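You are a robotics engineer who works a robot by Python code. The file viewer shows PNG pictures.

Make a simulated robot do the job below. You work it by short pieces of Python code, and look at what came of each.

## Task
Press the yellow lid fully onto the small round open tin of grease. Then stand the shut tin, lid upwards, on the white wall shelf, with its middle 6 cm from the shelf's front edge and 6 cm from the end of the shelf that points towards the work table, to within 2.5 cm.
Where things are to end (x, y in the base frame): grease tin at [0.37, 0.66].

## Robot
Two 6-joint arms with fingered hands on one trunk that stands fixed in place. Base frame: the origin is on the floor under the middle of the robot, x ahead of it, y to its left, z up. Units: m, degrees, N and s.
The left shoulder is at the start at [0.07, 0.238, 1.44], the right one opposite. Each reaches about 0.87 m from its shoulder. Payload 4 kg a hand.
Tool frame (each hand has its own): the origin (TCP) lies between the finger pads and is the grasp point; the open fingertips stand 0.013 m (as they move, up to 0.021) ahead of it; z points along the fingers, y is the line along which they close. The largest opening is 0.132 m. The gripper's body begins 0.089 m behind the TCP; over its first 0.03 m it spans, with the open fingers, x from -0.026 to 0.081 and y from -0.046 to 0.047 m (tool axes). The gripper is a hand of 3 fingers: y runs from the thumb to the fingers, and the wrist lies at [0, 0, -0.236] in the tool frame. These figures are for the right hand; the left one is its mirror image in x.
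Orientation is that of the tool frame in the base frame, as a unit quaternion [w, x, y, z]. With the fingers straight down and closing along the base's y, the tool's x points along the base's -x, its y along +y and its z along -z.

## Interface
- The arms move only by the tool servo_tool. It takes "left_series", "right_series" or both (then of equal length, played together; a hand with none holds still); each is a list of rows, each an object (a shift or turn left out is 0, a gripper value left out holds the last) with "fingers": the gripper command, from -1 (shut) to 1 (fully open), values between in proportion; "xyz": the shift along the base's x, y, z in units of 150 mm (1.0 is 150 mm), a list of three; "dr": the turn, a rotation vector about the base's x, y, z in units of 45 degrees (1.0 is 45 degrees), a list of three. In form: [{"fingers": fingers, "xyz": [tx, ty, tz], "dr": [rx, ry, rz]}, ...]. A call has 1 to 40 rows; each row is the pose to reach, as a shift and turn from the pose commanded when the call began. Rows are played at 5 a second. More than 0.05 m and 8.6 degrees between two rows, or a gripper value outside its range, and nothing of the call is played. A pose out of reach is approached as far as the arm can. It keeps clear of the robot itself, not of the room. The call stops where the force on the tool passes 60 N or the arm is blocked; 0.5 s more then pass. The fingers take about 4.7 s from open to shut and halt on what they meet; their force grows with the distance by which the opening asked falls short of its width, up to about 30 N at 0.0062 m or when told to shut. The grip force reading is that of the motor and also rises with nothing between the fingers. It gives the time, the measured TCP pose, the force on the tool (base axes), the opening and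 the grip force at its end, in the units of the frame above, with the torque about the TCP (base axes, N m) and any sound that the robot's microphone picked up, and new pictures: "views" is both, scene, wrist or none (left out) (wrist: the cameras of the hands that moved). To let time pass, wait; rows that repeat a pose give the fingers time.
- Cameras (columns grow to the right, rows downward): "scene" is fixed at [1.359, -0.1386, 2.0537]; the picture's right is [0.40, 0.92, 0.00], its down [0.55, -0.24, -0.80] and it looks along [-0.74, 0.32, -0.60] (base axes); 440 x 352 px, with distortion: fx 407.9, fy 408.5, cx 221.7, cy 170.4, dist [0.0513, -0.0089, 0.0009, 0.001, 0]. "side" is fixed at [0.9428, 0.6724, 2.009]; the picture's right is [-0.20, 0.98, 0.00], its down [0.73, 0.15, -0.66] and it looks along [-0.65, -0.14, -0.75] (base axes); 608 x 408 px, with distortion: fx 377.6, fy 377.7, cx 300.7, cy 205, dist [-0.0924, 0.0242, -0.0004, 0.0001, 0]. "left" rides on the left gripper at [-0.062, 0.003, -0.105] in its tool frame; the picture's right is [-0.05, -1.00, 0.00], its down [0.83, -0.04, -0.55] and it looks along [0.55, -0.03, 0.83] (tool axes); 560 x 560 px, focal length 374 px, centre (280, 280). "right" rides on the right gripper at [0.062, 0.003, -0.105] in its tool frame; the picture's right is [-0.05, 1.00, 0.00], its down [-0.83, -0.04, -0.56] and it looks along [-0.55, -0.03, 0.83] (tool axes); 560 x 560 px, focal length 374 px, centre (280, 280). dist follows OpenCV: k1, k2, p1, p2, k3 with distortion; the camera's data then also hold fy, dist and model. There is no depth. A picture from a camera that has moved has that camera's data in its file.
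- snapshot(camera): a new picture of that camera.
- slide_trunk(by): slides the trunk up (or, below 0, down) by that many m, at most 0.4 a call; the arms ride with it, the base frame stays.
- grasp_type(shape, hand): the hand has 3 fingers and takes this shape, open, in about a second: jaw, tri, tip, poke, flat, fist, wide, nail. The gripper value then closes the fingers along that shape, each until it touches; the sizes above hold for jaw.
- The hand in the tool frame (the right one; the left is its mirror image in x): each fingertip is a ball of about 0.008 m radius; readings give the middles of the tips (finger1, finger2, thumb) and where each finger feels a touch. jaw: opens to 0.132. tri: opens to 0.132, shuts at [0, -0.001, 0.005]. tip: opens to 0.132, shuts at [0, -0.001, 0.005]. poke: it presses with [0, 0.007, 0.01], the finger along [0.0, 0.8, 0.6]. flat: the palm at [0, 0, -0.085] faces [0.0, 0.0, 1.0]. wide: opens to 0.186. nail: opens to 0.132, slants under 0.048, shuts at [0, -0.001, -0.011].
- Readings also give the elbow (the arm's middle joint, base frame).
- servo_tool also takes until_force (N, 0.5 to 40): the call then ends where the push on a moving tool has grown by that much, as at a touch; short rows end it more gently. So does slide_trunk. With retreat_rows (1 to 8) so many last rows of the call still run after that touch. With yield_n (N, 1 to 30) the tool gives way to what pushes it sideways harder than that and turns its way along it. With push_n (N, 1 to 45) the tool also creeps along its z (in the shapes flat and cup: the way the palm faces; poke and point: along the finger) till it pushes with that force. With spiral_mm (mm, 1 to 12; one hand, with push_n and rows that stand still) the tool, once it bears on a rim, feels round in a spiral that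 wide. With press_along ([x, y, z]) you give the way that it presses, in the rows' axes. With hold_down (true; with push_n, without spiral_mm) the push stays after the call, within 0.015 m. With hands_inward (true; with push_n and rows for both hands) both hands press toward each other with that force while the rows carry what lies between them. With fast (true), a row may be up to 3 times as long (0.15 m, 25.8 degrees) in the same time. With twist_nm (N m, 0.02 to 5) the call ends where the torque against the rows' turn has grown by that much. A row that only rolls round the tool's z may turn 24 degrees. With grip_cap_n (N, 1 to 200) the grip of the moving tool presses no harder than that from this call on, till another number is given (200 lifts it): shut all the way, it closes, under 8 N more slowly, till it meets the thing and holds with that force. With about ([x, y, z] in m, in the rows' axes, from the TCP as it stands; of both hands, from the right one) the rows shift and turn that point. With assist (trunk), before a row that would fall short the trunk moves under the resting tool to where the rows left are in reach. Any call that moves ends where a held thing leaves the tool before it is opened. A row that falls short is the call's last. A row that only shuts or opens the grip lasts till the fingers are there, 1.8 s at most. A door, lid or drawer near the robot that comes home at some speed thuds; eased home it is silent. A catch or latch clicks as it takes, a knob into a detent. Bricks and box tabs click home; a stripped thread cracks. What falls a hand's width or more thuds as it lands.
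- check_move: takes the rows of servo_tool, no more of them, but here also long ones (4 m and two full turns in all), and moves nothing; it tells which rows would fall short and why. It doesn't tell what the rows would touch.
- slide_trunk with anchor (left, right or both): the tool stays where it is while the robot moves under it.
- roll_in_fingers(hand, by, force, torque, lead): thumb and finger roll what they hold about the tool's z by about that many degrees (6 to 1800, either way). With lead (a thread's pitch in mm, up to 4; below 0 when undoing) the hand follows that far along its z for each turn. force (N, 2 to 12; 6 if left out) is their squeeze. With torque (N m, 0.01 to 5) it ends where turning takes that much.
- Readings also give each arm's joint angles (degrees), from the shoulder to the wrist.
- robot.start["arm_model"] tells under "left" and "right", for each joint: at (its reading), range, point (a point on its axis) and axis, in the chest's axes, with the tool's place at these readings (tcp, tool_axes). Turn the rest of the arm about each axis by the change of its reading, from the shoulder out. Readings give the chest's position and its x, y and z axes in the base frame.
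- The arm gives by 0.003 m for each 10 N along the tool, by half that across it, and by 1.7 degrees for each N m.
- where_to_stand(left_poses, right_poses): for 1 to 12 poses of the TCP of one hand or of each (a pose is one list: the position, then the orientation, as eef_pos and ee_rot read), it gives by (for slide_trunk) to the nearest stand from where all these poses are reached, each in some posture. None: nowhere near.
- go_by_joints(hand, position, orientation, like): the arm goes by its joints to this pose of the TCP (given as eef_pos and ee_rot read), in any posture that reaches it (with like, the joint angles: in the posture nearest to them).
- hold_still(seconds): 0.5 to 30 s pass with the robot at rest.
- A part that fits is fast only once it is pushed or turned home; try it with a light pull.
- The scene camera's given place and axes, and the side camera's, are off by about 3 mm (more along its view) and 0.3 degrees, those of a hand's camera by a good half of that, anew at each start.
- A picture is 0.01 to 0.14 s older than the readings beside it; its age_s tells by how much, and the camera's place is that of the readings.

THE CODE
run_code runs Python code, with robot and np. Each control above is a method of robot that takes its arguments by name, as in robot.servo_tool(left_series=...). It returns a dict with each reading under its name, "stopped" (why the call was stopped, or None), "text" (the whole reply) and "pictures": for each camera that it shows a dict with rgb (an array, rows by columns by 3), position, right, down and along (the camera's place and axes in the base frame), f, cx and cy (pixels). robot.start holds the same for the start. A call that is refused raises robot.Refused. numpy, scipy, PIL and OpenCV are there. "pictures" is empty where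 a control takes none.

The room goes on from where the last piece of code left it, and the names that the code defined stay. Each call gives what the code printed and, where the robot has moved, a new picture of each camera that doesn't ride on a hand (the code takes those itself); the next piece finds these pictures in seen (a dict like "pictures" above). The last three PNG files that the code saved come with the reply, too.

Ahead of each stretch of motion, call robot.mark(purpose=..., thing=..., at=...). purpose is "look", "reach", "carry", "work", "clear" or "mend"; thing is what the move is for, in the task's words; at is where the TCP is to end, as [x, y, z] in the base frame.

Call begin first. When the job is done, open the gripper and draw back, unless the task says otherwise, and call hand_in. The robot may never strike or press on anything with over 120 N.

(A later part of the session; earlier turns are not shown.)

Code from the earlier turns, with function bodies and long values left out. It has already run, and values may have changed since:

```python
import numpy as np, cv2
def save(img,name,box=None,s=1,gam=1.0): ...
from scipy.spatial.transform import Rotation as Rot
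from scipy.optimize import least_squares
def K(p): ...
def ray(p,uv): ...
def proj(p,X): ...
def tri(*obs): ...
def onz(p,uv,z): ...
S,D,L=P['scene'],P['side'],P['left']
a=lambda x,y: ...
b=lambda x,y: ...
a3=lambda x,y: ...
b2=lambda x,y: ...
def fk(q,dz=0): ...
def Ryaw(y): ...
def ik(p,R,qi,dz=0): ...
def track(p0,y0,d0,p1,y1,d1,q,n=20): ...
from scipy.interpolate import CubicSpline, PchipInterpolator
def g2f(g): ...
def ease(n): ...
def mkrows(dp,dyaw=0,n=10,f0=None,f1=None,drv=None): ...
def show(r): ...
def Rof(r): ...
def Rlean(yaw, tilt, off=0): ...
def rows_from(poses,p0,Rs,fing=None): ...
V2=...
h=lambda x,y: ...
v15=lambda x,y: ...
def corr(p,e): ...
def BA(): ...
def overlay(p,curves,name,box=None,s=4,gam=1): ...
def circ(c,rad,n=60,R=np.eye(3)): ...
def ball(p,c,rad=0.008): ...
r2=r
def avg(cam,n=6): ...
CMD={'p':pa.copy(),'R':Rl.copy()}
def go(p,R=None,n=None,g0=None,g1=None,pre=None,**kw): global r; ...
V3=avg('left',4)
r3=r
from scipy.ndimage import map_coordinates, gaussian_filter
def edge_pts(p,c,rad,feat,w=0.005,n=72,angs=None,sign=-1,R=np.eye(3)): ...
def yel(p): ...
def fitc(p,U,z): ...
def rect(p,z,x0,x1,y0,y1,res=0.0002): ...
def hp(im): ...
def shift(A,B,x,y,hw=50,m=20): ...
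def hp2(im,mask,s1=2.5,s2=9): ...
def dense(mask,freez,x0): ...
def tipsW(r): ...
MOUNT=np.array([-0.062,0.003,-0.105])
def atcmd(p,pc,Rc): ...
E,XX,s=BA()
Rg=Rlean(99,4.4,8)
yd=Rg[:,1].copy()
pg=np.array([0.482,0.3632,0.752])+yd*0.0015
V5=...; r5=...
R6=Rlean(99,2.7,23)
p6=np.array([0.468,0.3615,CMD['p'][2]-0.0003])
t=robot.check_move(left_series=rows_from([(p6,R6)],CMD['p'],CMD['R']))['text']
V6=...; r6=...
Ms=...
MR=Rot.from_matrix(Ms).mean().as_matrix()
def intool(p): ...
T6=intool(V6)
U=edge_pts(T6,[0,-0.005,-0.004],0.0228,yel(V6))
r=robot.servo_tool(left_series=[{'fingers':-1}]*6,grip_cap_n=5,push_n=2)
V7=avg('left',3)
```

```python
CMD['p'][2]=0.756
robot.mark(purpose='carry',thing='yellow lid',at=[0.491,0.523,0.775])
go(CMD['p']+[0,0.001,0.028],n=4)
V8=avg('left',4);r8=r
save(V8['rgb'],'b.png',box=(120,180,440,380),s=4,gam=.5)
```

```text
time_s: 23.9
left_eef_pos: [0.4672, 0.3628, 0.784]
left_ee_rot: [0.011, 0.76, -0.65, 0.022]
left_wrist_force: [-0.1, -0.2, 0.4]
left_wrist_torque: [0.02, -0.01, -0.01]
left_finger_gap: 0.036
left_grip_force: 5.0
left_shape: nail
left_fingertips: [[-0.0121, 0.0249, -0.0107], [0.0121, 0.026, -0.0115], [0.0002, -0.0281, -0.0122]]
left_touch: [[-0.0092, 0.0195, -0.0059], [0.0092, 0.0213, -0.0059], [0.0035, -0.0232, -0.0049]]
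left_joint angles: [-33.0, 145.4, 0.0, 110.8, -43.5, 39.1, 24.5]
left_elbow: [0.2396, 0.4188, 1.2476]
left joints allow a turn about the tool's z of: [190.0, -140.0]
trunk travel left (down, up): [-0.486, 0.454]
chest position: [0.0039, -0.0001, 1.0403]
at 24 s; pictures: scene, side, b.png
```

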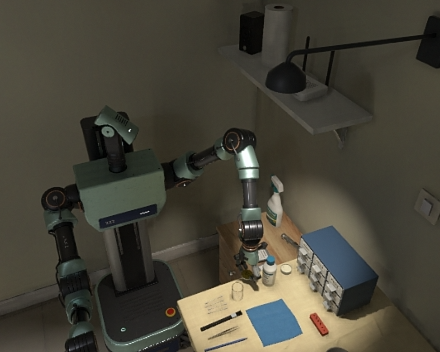

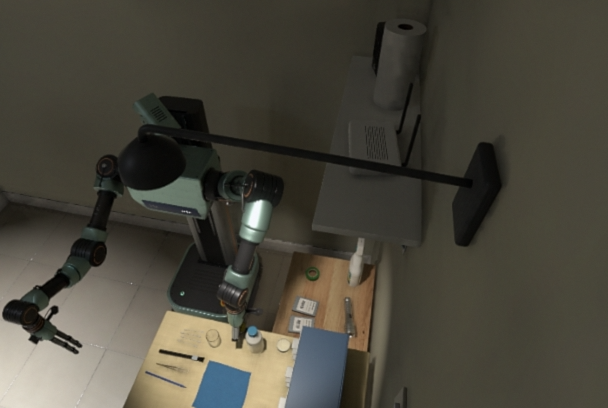

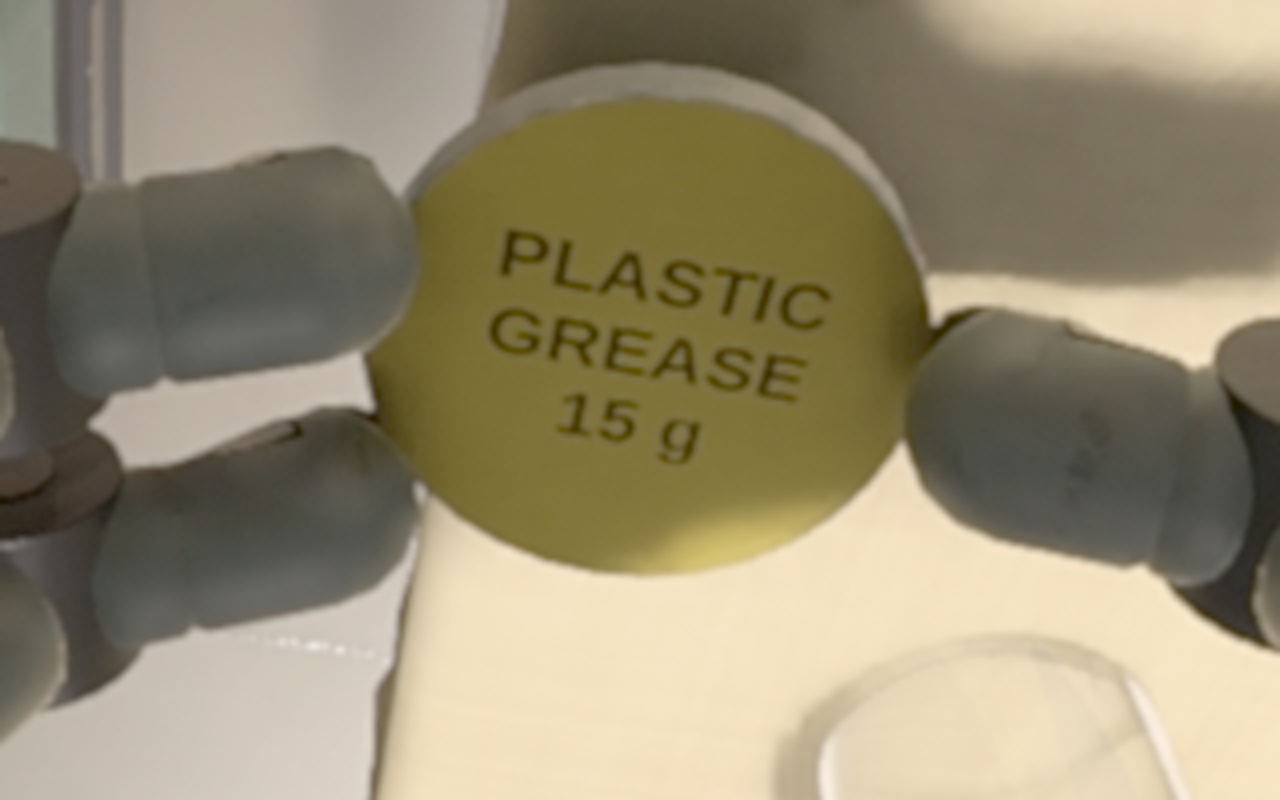

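```python
def spline_path(keys,n):
    # keys: (t,x,y,z,yaw,leanx,leany) lean as a rotation vector in degrees
    k=np.array(keys,float);f=PchipInterpolator(k[:,0],k[:,1:]);out=[]
    for s_ in ease(n):
        v=f(s_*k[-1,0]);out.append((v[:3],Rot.from_rotvec([v[4],v[5],0],degrees=True).as_matrix()@Ryaw(v[3])))
    return out
lv=Rot.from_matrix(CMD['R']@Ryaw(99).T).as_rotvec(degrees=True)
keys=[(0,*CMD['p'],99,lv[0],lv[1]),(3,0.458,0.367,0.86,103,lv[0],lv[1]),(6,0.455,0.385,0.915,120,lv[0]*.8,lv[1]*.8),(15,0.468,0.465,0.93,190,0,0),(22,0.489,0.520,0.912,245,0,0)]
poses=spline_path(keys,25);rows=rows_from(poses,CMD['p'],CMD['R'])
t=robot.check_move(left_series=rows)['text'];print(t)
if t.startswith('every'):
    robot.mark(purpose='carry',thing='yellow lid',at=[0.491,0.523,0.775])
    r=robot.servo_tool(left_series=rows);show(r)
    CMD['p'],CMD['R']=poses[-1]
    V9=avg('left',4);r9=r;W9=atcmd(V9,CMD['p'],CMD['R']);print(V9['position'],W9['position'])
    Wc=corr(W9,E['H'])
    overlay(Wc,[circ(XX['tin'],0.0225)],'a.png',s=2,gam=.7)
    overlay(Wc,[circ(XX['tin'],0.0225)],'b.png',box=(200,110,370,260),s=7,gam=.6)
```

```text
every row is in reach
left fingertips at the last pose, as now bent (base frame): [[0.504, 0.499, 0.923], [0.515, 0.52, 0.923], [0.461, 0.532, 0.924]]
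time_s: 29.3
left_eef_pos: [0.4863, 0.52, 0.9124]
left_ee_rot: [0.0, 0.843, 0.538, -0.002]
left_wrist_force: [0.5, 0.2, 0.7]
left_wrist_torque: [-0.02, 0.04, 0.01]
left_finger_gap: 0.0353
left_grip_force: 5.3
left_shape: nail
left_fingertips: [[-0.0121, 0.0249, -0.0107], [0.0125, 0.0264, -0.0099], [0.0002, -0.0281, -0.0122]]
left_touch: [[-0.0089, 0.0198, -0.0055], [0.0077, 0.0212, -0.0044], [0.0036, -0.0234, -0.0045]]
left_joint angles: [-22.3, 132.6, 0.0, 84.2, -45.7, 71.8, 150.6]
left_elbow: [0.1788, 0.4737, 1.2274]
left joints allow a turn about the tool's z of: [320.0, -20.0]
trunk travel left (down, up): [-0.486, 0.454]
chest position: [0.0039, 0.0003, 1.0403]
[0.4644 0.4608 1.0191] [0.4655 0.4625 1.017 ]
at 29 s; pictures: scene, side, a.png, b.png
```

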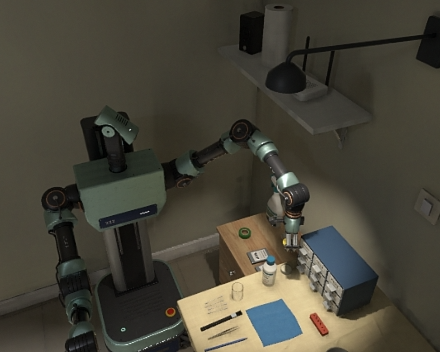

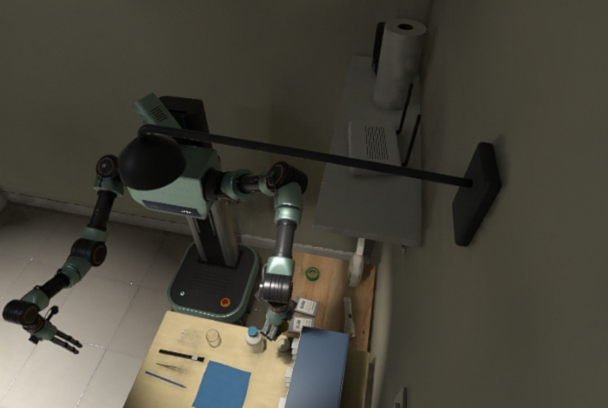

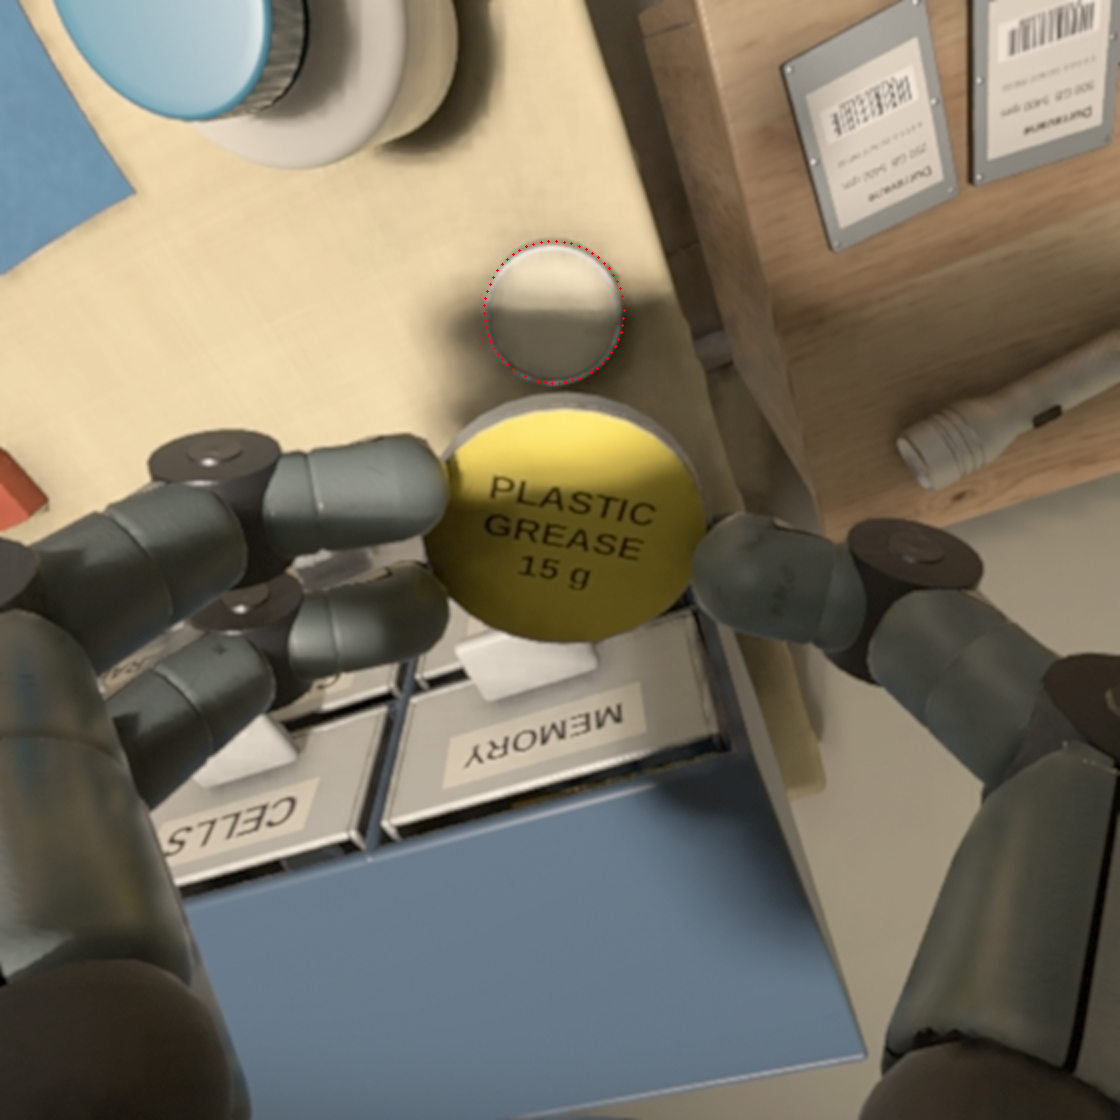

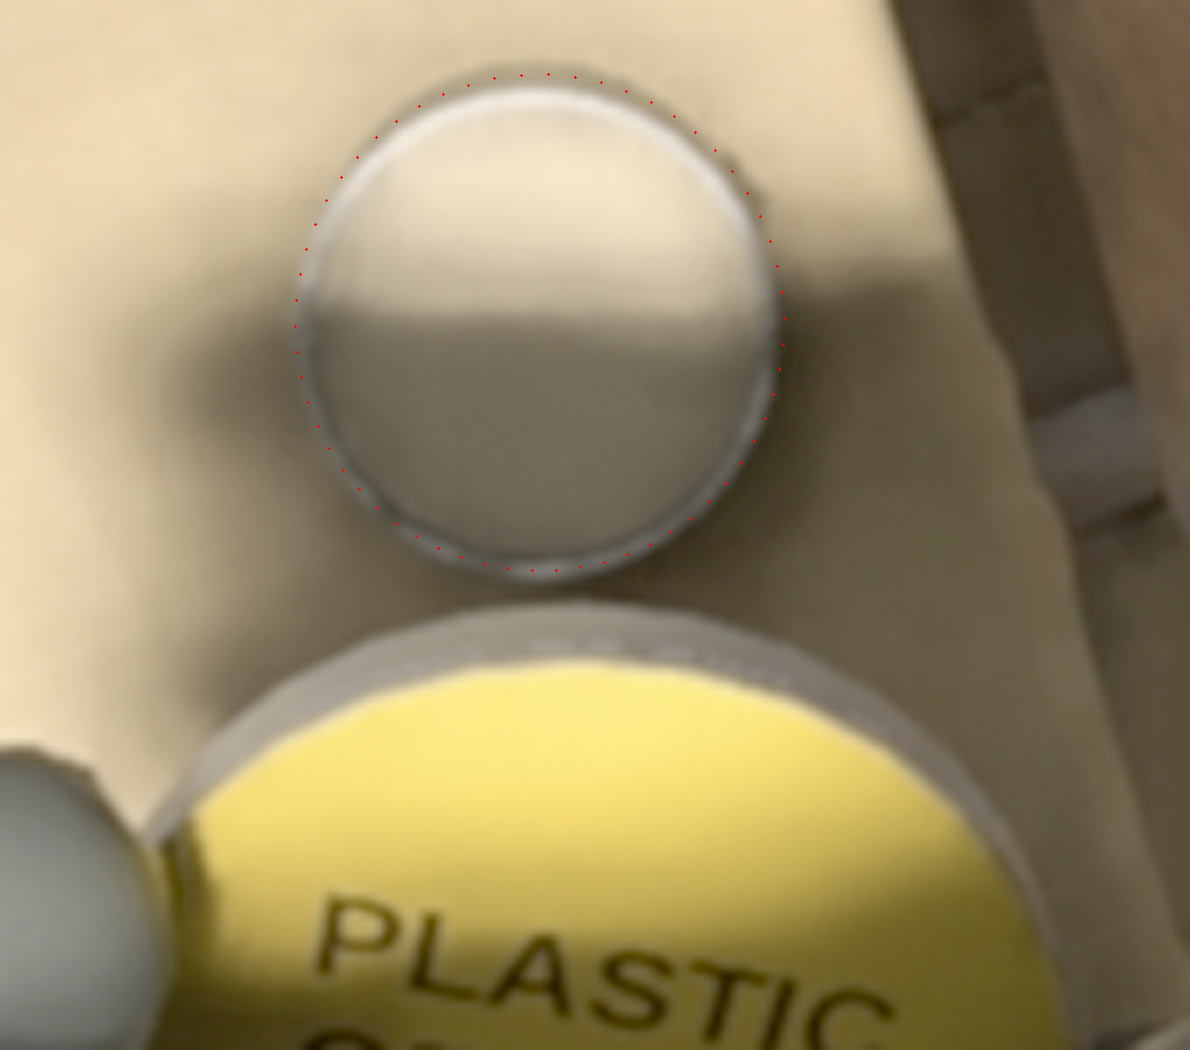

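```python
def fit3(p,U,c0,rad):
    def f(x):
        n=Rot.from_rotvec([x[3],x[4],0]).apply([0,0,1]);out=[]
        for u in U:
            o,v=ray(p,u);X=o+v*((x[:3]-o)@n)/(v@n);out.append(np.linalg.norm(X-x[:3])-rad)
        return np.array(out)*1000
    s=least_squares(f,np.r_[c0,0.001,0.001],loss='cauchy',f_scale=.1,x_scale=[.001]*3+[.02]*2)
    return s.x[:3],np.degrees(s.x[3:]),np.median(abs(s.fun)).round(3)
angs=np.r_[np.arange(-65,50,4),np.arange(135,255,4)]
def rb(p): f=p['rgbf'];return gaussian_filter(np.log(f[...,2]+10),0.7)
for nm,V in [('6',V6),('8',V8),('9',V9)]:
    T=intool(V);c0=[0.001,-0.001 if nm!='6' else -0.0056,-0.005]
    for ft,sg in [(yel(V),-1),(rb(V),1)]:
        U=edge_pts(T,c0,0.0228,ft,w=0.003,angs=angs,sign=sg);print(nm,fit3(T,U,c0,0.0225),fitc(T,U,-0.0055))
z7=lambda x,y:(200+x/7,110+y/7)
rim=[z7(*u) for u in [(535,97),(430,120),(355,185),(312,280),(315,400),(370,500),(450,553),(540,572),(640,553),(720,485),(765,385),(765,280),(730,195),(650,122)]]
for z in [0.772,0.775,0.778]: print(z,fitc(Wc,rim,z))
print('handle',[onz(Wc,h(*u),0.8835) for u in [(457,648),(487,700),(598,662)]],'cab',onz(Wc,h(866,1054),0.911))
T9=intool(V9)
overlay(T9,[circ([0.0005,-0.001,-0.0055],0.0225)],'b.png',box=(190,180,380,340),s=6,gam=.6)
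```

```text
6 (array([ 0.0008, -0.0057, -0.0052]), array([-1.0884, -3.0181]), np.float64(0.053)) (array([ 0.0003, -0.0058,  0.0218]), np.float64(0.00025))
6 (array([ 0.001 , -0.0058, -0.0049]), array([-1.0874, -3.1926]), np.float64(0.046)) (array([ 0.0003, -0.0058,  0.0218]), np.float64(0.00068))
8 (array([ 0.0011, -0.0015, -0.0045]), array([-0.0775, -0.3776]), np.float64(0.062)) (array([ 0.0004, -0.0015,  0.0222]), np.float64(0.0001))
8 (array([ 0.0013, -0.0017, -0.0042]), array([-0.6688,  0.073 ]), np.float64(0.065)) (array([ 0.0004, -0.0015,  0.0223]), np.float64(0.0004))
9 (array([-0.    , -0.0017, -0.0061]), array([ 0.6295, -4.5698]), np.float64(0.093)) (array([-0.0001, -0.002 ,  0.0218]), np.float64(0.00059))
9 (array([ 0.0012, -0.0017, -0.0045]), array([ 0.378 , -3.7776]), np.float64(0.063)) (array([ 0.0003, -0.0019,  0.0216]), np.float64(0.00082))
0.772 (array([0.4916, 0.5245, 0.0218]), np.float64(0.00017))
0.775 (array([0.4912, 0.5237, 0.0215]), np.float64(0.00017))
0.778 (array([0.4909, 0.523 , 0.0213]), np.float64(0.00017))
handle [array([0.5292, 0.5583, 0.8835]), array([0.5297, 0.576 , 0.8835]), array([0.5001, 0.5747, 0.8835])] cab [0.4717 0.7297 0.911 ]
at 29 s; pictures: b.png
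```

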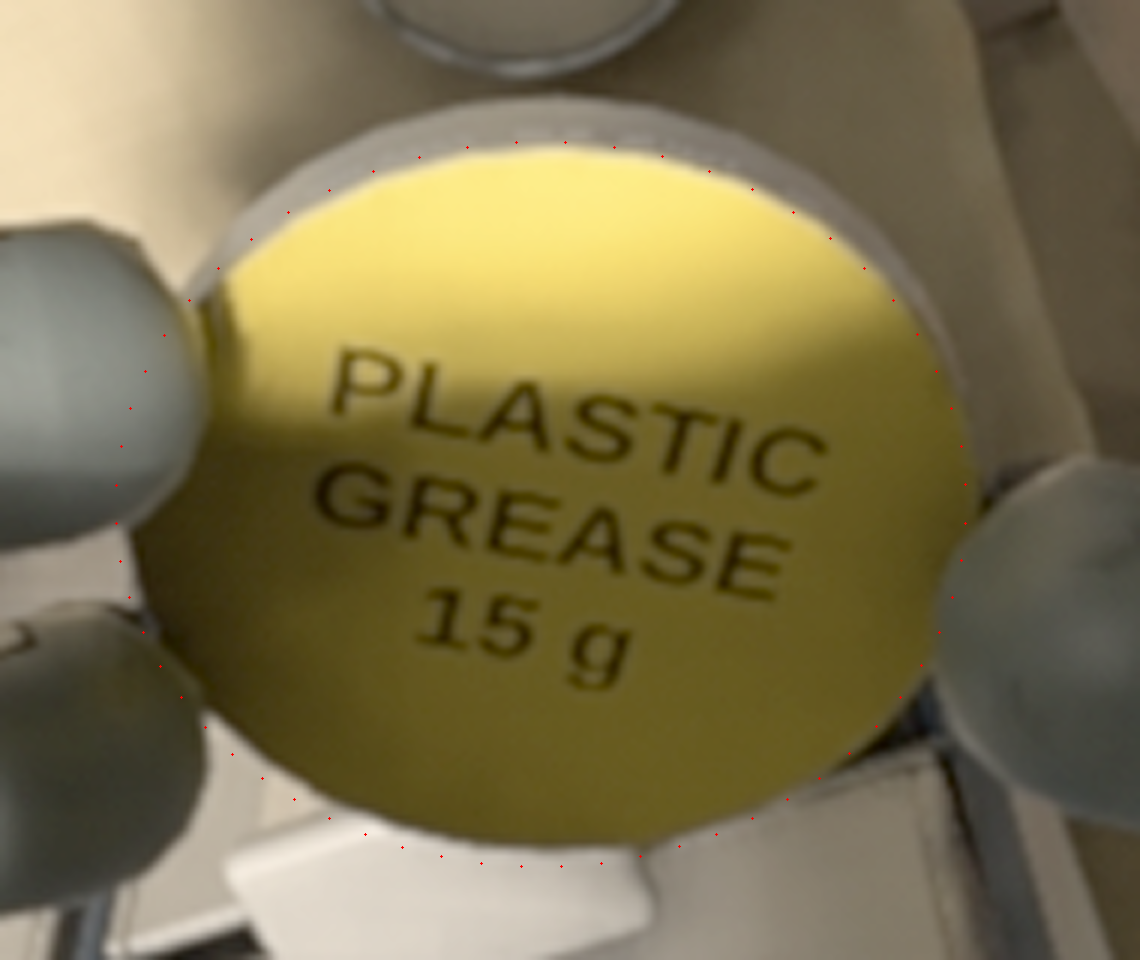

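```python
TIN=np.array([0.4912,0.5237,0.775]);LT=np.array([0.0008,-0.0018,-0.005])
Rt=Rlean(245,2.5)
robot.mark(purpose='carry',thing='yellow lid',at=[float(x) for x in TIN-Rt@LT])
go(TIN+[0,0,0.03]-Rt@LT,Rt,n=9)
V10=avg('left',4);r10=r;W10=atcmd(V10,CMD['p'],CMD['R']);print(CMD['p'],V10['position'],W10['position'])
Wc=corr(W10,E['H'])
T=intool(V10);c0=LT
for ft,sg in [(yel(V10),-1),(rb(V10),1)]:
    U=edge_pts(T,c0,0.0225,ft,w=0.002,angs=angs,sign=sg);print(fit3(T,U,c0,0.0225))
overlay(Wc,[circ(TIN,0.0215)],'a.png',s=2,gam=.7)
overlay(Wc,[circ(TIN,0.0215)],'b.png',box=(190,140,380,340),s=6,gam=.6)
```

```text
time_s: 31.4
left_eef_pos: [0.4902, 0.5231, 0.7996]
left_ee_rot: [-0.008, 0.843, 0.538, 0.017]
left_wrist_force: [-0.6, -0.1, 0.6]
left_wrist_torque: [0.01, 0.01, 0.01]
left_finger_gap: 0.0353
left_grip_force: 5.0
left_shape: nail
left_fingertips: [[-0.0121, 0.0249, -0.0107], [0.0125, 0.0264, -0.0099], [0.0002, -0.0281, -0.0122]]
left_touch: [[-0.009, 0.0196, -0.0052], [0.0073, 0.0214, -0.0041], [0.0029, -0.0231, -0.0042]]
left_joint angles: [-33.4, 129.2, 0.0, 89.0, -52.7, 55.9, 155.4]
left_elbow: [0.2076, 0.4859, 1.1894]
left joints allow a turn about the tool's z of: [320.0, -10.0]
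trunk travel left (down, up): [-0.486, 0.454]
chest position: [0.0041, 0.0002, 1.0403]
[0.4926 0.5224 0.8   ] [0.464  0.4611 0.9028] [0.4672 0.4609 0.9022]
(array([ 0.0011, -0.0016, -0.0042]), array([-0.3824, -2.8906]), np.float64(0.077))
(array([ 0.0004, -0.0019, -0.0064]), array([ 2.6423, -3.7829]), np.float64(0.359))
at 31 s; pictures: scene, side, a.png, b.png
```

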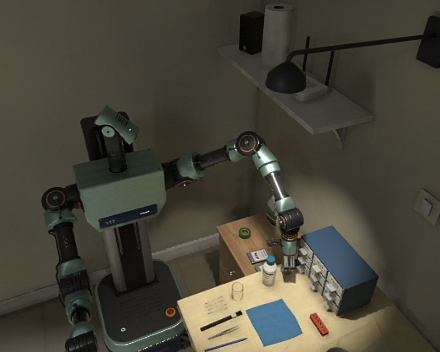

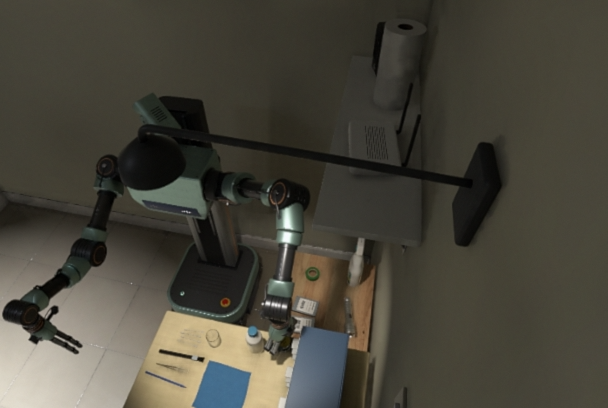

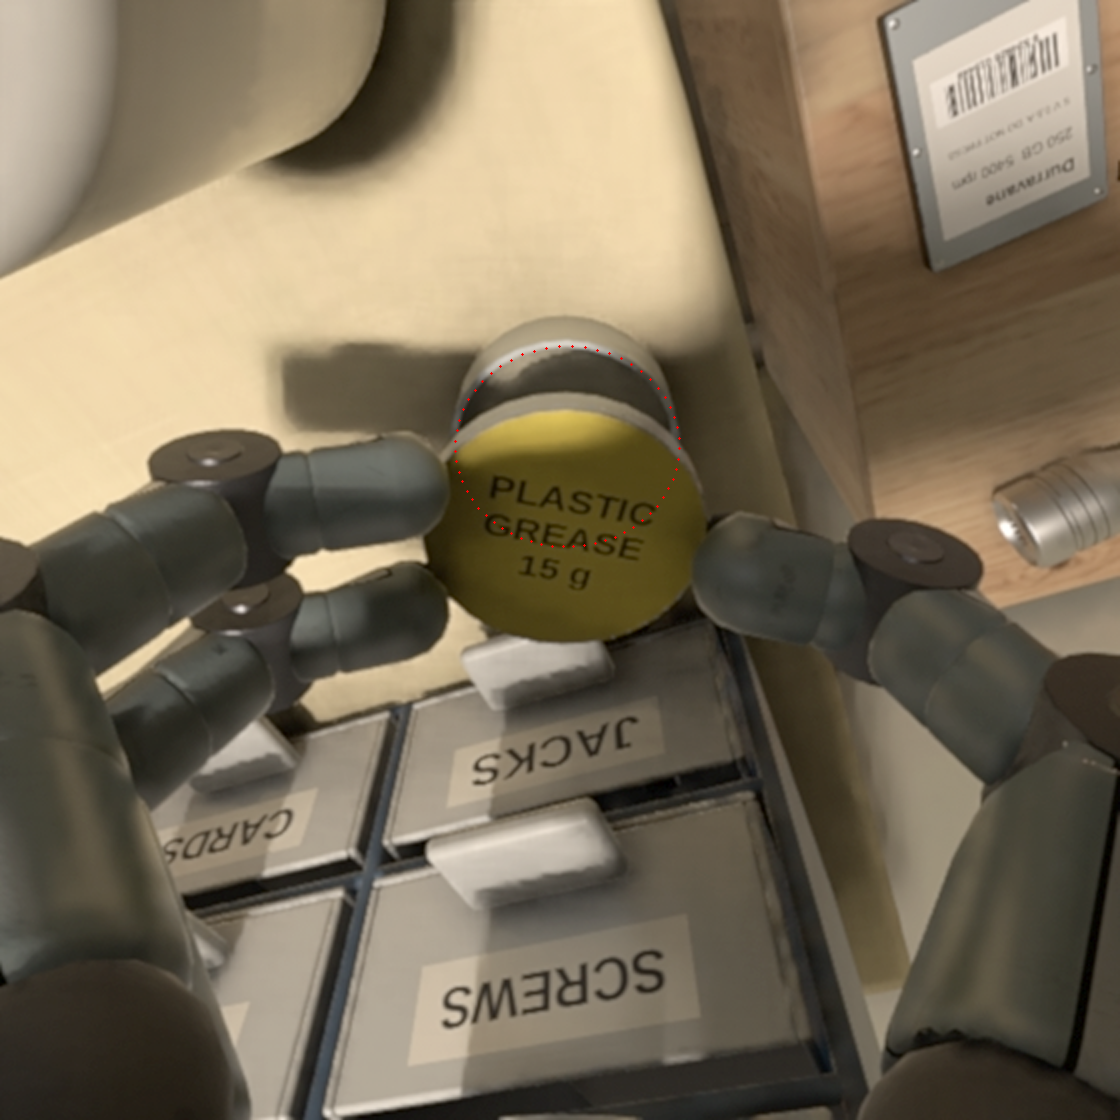

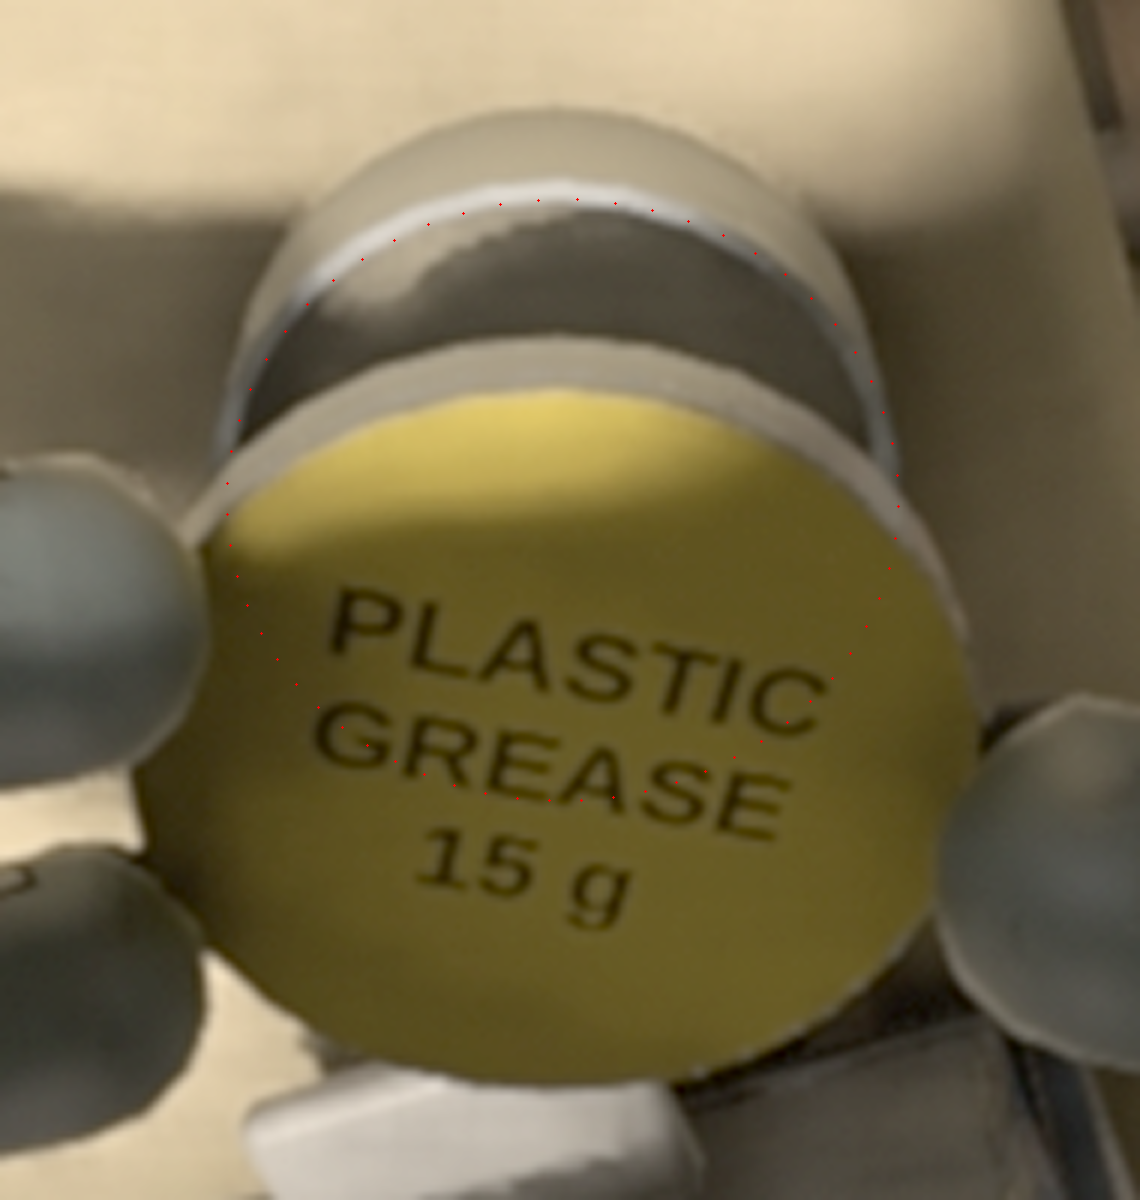

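```python
z6=lambda x,y:(190+x/6,140+y/6)
rim=[z6(*u) for u in [(224,445),(243,385),(285,315),(330,267),(400,222),(480,197),(560,189),(640,198),(720,231),(790,285),(845,355),(878,425),(888,470)]]
foot=[z6(*u) for u in [(305,220),(370,160),(450,120),(550,106),(650,119),(730,155),(795,207)]]
for z in [0.773,0.775,0.777]: print('rim',z,fitc(Wc,rim,z))
for z in [0.758,0.760]:
    X=np.array([onz(Wc,u,z) for u in foot])[:,:2]
    print('foot',z,least_squares(lambda c:np.linalg.norm(X-c,axis=1)-0.0222,TIN[:2]).x,fitc(Wc,foot,z))
LT=np.array([0.0011,-0.0016,-0.0042]);print('lid now',CMD['p']+CMD['R']@LT)
```

```text
rim 0.773 (array([0.4918, 0.5236, 0.0215]), np.float64(0.00013))
rim 0.775 (array([0.4915, 0.5227, 0.0212]), np.float64(0.00013))
rim 0.777 (array([0.4911, 0.5217, 0.0209]), np.float64(0.00013))
foot 0.758 [0.4919 0.5241] (array([0.4919, 0.524 , 0.0221]), np.float64(5e-05))
foot 0.76 [0.4917 0.5235] (array([0.4915, 0.5231, 0.0218]), np.float64(5e-05))
lid now [0.4915 0.5239 0.8042]
at 31 s; pictures: none, as the robot has not moved
```

```python
TIN=np.array([0.4918,0.5235,0.774]);pt=TIN-Rt@LT
robot.mark(purpose='carry',thing='yellow lid',at=[float(pt[0]),float(pt[1]),0.771])
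zs=[0.796,0.791,0.786,0.782,0.779,0.777,0.7755,0.774,0.773,0.772,0.771,0.770,0.769,0.768,0.767,0.766,0.765]
r=robot.servo_tool(left_series=rows_from([(np.r_[pt[:2],z],Rt) for z in zs],CMD['p'],CMD['R']),until_force=2.5);show(r)
CMD['p']=np.r_[pt[:2],r['left_eef_pos'][2]]
V11=avg('left',3);r11=r
T=intool(V11);U=edge_pts(T,LT,0.0225,yel(V11),w=0.002,angs=angs);print(fit3(T,U,LT,0.0225))
save(V11['rgb'],'b.png',box=(170,160,400,340),s=5,gam=.6)
```

```text
time_s: 34.0
left_eef_pos: [0.4899, 0.5209, 0.7755]
left_ee_rot: [-0.01, 0.843, 0.537, 0.018]
left_wrist_force: [0.0, 0.0, 1.3]
left_wrist_torque: [0.01, -0.01, -0.02]
left_finger_gap: 0.0351
left_grip_force: 5.3
left_shape: nail
left_fingertips: [[-0.0122, 0.0243, -0.0109], [0.0118, 0.0244, -0.0106], [0.0002, -0.029, -0.0115]]
left_touch: [[-0.0072, 0.0193, -0.0054], [0.0078, 0.0204, -0.005], [0.0022, -0.0224, -0.0038]]
left_joint angles: [-37.5, 129.7, 0.0, 88.7, -52.2, 52.0, 155.4]
left_elbow: [0.2163, 0.4831, 1.1823]
left joints allow a turn about the tool's z of: [320.0, -10.0]
trunk travel left (down, up): [-0.486, 0.454]
chest position: [0.0039, 0.0, 1.0403]
stopped in row 11 (left hand): the force on the tool changed by as much as was asked; the commanded pose now lies on the row's line, as far along as the tool got
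(array([ 0.0011, -0.0022, -0.0036]), array([-1.9944, -2.4465]), np.float64(0.07))
at 34 s; pictures: scene, side, b.png
```

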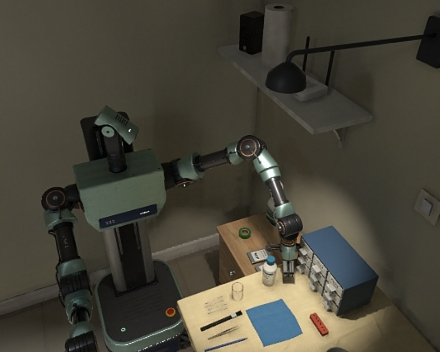

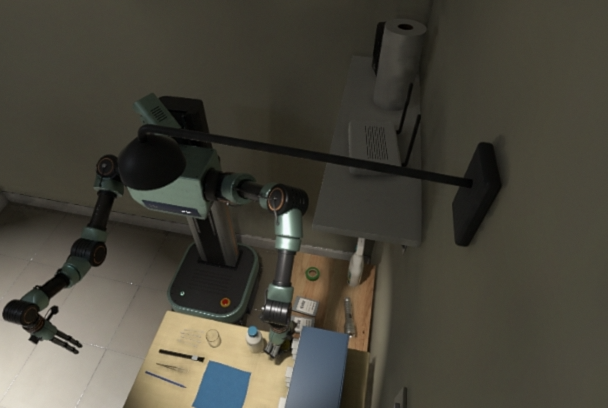

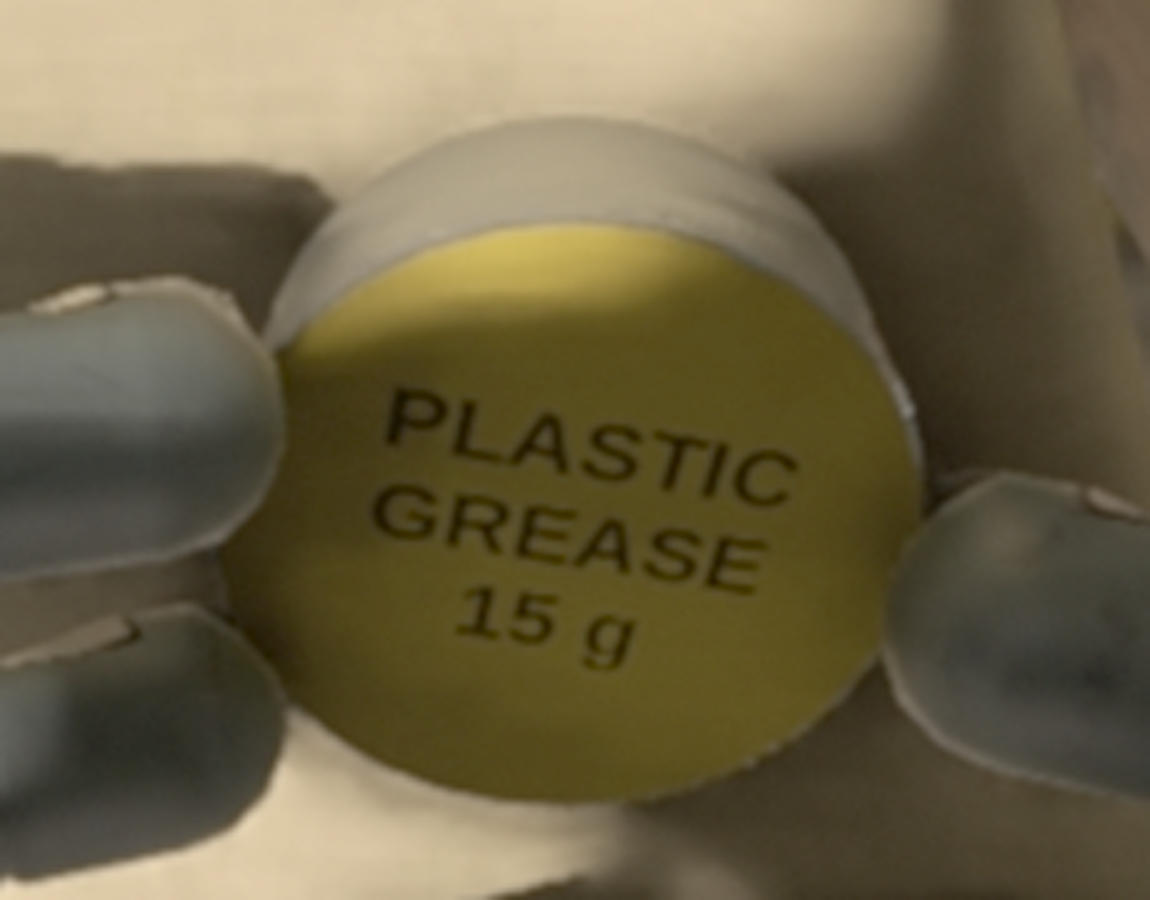

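```python
z5=lambda x,y:(170+x/5,160+y/5)
def level(V,rr):
    # hand camera in base axes, origin at the TCP
    T=intool(V);R=Rof(rr);q=dict(T)
    for k in ['position','right','down','along']: q[k]=R@T[k]
    return q
def fitfoot(p,U,rad,z0):
    s=least_squares(lambda x:1000*(np.linalg.norm(np.array([onz(p,u,x[2]) for u in U])[:,:2]-x[:2],axis=1)-rad),[0.001,0.001,z0],x_scale=.001);return s.x
Q=level(V11,r11)
foot=[z5(*u) for u in [(335,205),(400,158),(480,126),(570,115),(660,125),(730,150),(790,188)]]
print('lid',Rof(r11)@np.array([0.0011,-0.0022,-0.0036]))
for z in [-0.012,-0.014,-0.016,-0.018]:
    X=np.array([onz(Q,u,z) for u in foot])[:,:2]
    print(z,least_squares(lambda c:np.linalg.norm(X-c,axis=1)-0.0221,[0.001,0.001]).x,fitc(Q,foot,z))
print(V11['position'],V10['position'],V7['position'],V6['position'])
Sb=avg('scene',4);Db=avg('side',4)
save(Sb['rgb'],'a.png',box=(262,240,312,285),s=20,gam=.6)
save(V11['rgb'],'c.png',s=2,gam=.7)
```

```text
lid [-0.0016  0.0018  0.0036]
-0.012 [-0.0021  0.001 ] (array([-0.0017,  0.002 ,  0.023 ]), np.float64(2e-05))
-0.014 [-0.0018  0.0017] (array([-0.0013,  0.0031,  0.0234]), np.float64(2e-05))
-0.016 [-0.0015  0.0024] (array([-0.0009,  0.0042,  0.0238]), np.float64(2e-05))
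-0.018 [-0.0013  0.0031] (array([-0.0005,  0.0053,  0.0242]), np.float64(2e-05))
[0.4651 0.461  0.8761] [0.464  0.4611 0.9028] [0.4499 0.4258 0.8597] [0.4505 0.4263 0.8593]
at 34 s; pictures: a.png, c.png
```

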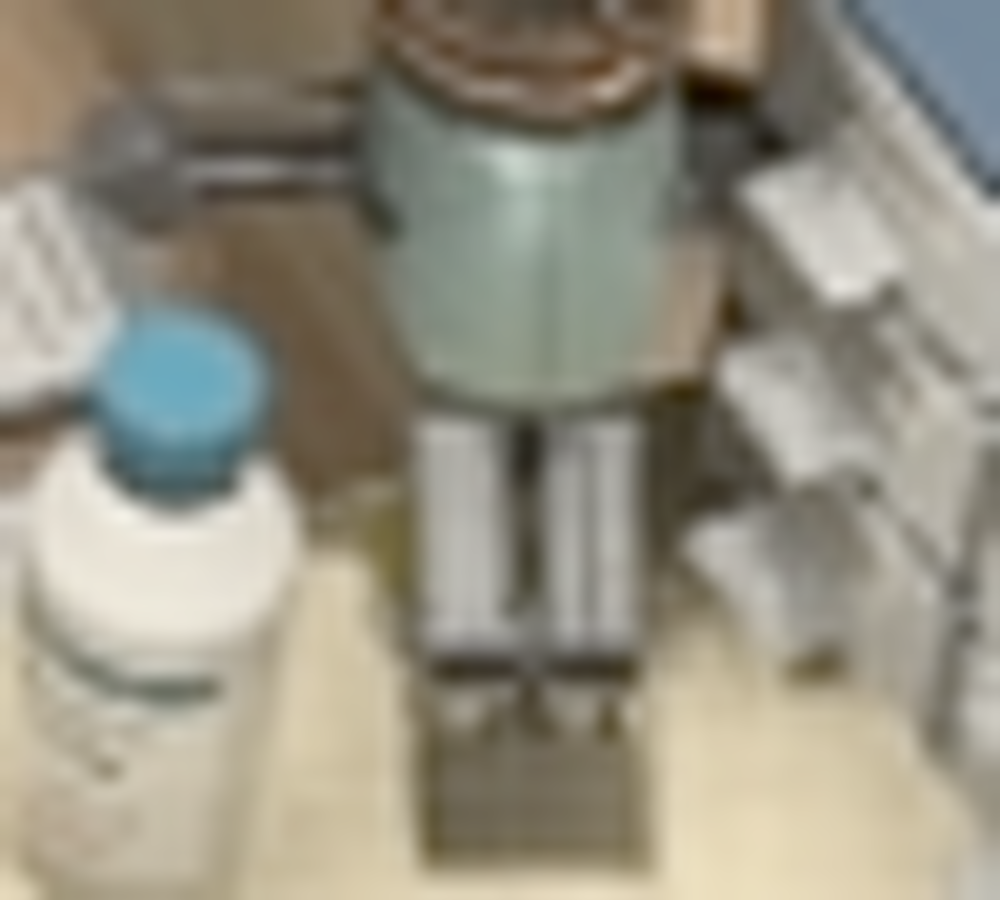

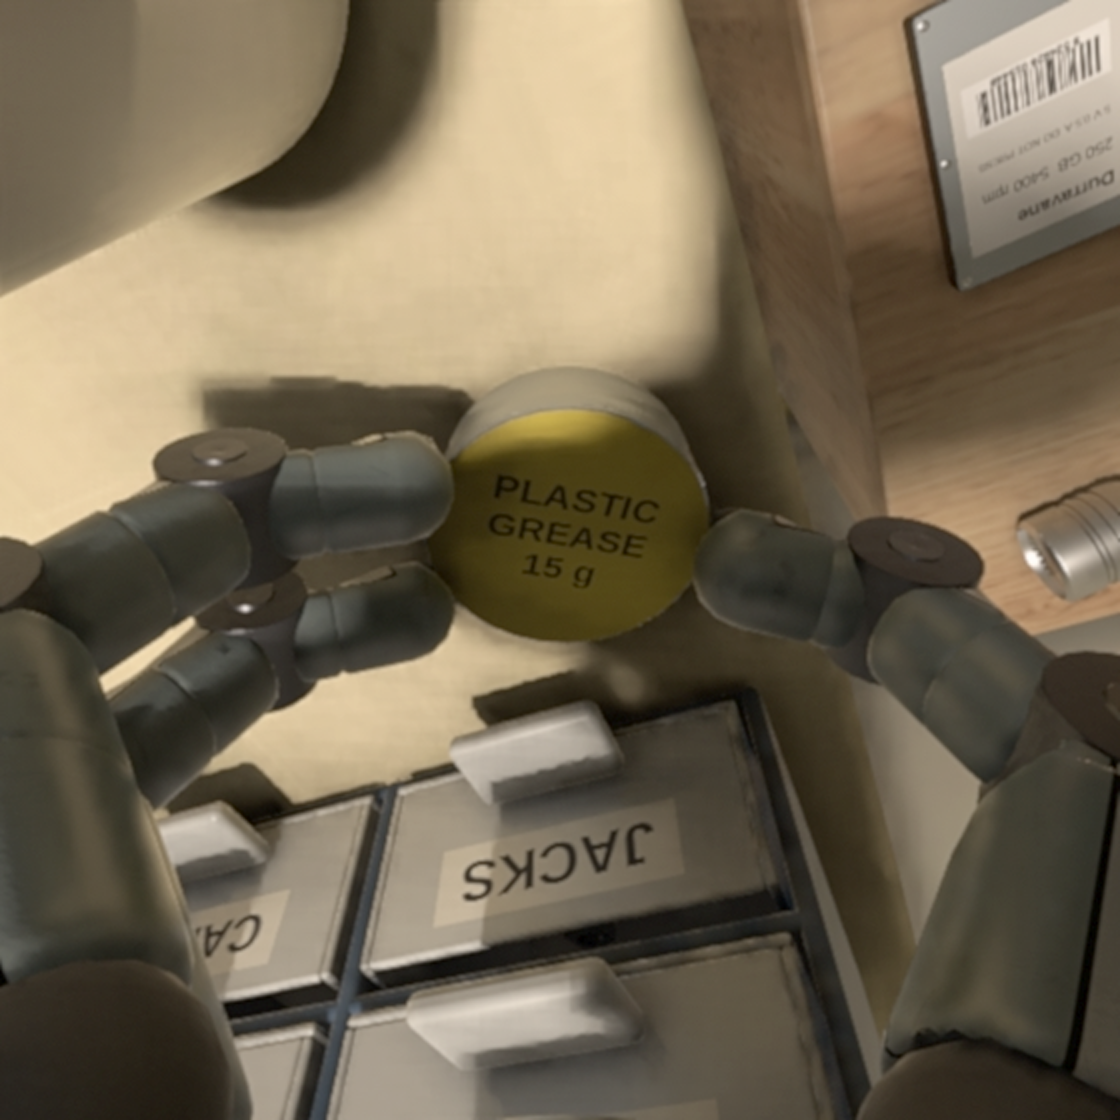

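```python
robot.mark(purpose='work',thing='yellow lid',at=[float(pt[0]),float(pt[1]),0.772])
r=robot.servo_tool(left_series=[{'fingers':-1}]*6,push_n=14,press_along=[0,0,-1],grip_cap_n=10);show(r)
V12=avg('left',3);r12=r
T=intool(V12);U=edge_pts(T,LT,0.0225,yel(V12),w=0.003,angs=angs);print(fit3(T,U,LT,0.0225))
save(V12['rgb'],'b.png',box=(170,160,400,340),s=5,gam=.6)
```

```text
time_s: 35.5
left_eef_pos: [0.491, 0.5213, 0.7695]
left_ee_rot: [-0.011, 0.843, 0.538, 0.02]
left_wrist_force: [-1.8, 0.1, 13.3]
left_mean force: [-0.89, 0.26, 9.44]
left_wrist_torque: [0.04, 0.01, 0.01]
left_finger_gap: 0.0364
left_grip_force: 4.8
left_shape: nail
left_fingertips: [[-0.0117, 0.0257, -0.0115], [0.0117, 0.025, -0.0112], [-0.0001, -0.029, -0.012]]
left_touch: [[-0.0104, 0.0198, -0.008], [0.009, 0.0211, -0.0069], [0.0022, -0.0233, -0.0063]]
left_joint angles: [-38.5, 130.0, 0.0, 88.4, -51.9, 51.1, 155.3]
left_elbow: [0.2201, 0.4836, 1.1865]
left joints allow a turn about the tool's z of: [320.0, -10.0]
trunk travel left (down, up): [-0.486, 0.454]
chest position: [0.0006, -0.0008, 1.0401]
heard: snap
(array([ 0.0012, -0.002 , -0.0053]), array([-0.0937, -2.1127]), np.float64(0.062))
at 36 s; pictures: scene, side, b.png
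```

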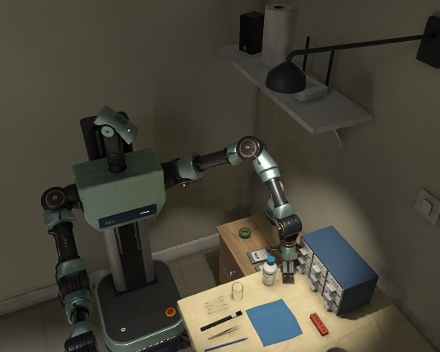

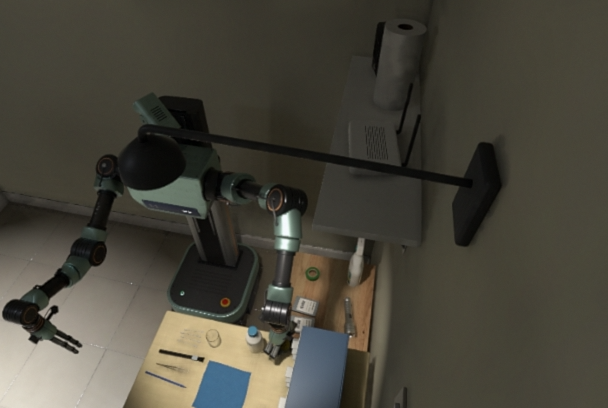

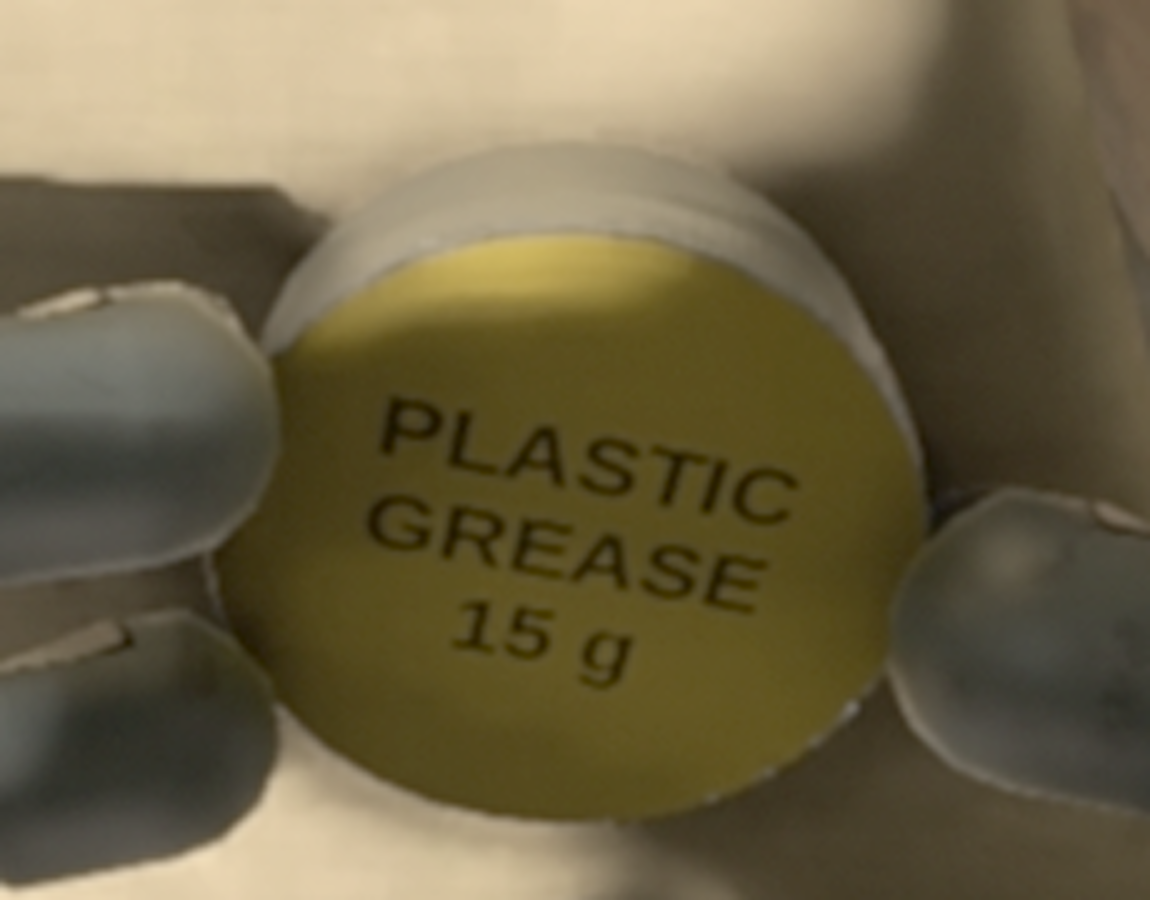

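```python
Q=level(V12,r12)
foot=[z5(*u) for u in [(335,225),(400,180),(480,151),(570,142),(660,152),(730,178),(790,218)]]
lc=Rof(r12)@np.array([0.0012,-0.002,-0.0053]);print('lid',lc)
nl=Rof(r12)@Rot.from_rotvec([-0.09,-2.11,0],degrees=True).apply([0,0,1]);print('tilt',np.degrees(np.arccos(-nl[2])))
for z in [-0.008,-0.009,-0.010,-0.011,-0.012]:
    X=np.array([onz(Q,u,z) for u in foot])[:,:2]
    print(z,least_squares(lambda c:np.linalg.norm(X-c,axis=1)-0.0221,[0.001,0.001]).x)
# shelf: refine edges
Sc=corr(S,E['S']);Dc=corr(D,E['D'])
Sb2=corr(Sb,E['S']);Db2=corr(Db,E['D'])
def seg(a_,b_,n=30): return np.linspace(a_,b_,n)
c=XX['shelf1'];print(c,XX['shelf2'])
cur=[seg(c,c+[-0.4,0,0]),seg(c,c+[0,0.23,0]),circ(c+[-.06,.06,0],0.0225)]
overlay(Sb2,cur,'a.png',box=(270,75,390,155),s=10,gam=.55)
overlay(Db2,cur,'b.png',box=(300,140,435,260),s=9,gam=.55)
```

```text
lid [-0.0014  0.0017  0.0053]
tilt 0.5632214859719719
-0.008 [-0.0017  0.0011]
-0.009 [-0.0016  0.0015]
-0.01 [-0.0014  0.0018]
-0.011 [-0.0013  0.0022]
-0.012 [-0.0011  0.0025]
[0.4275 0.5971 1.3582] [0.4329 0.8282 1.3653]
at 36 s; pictures: a.png, b.png
```

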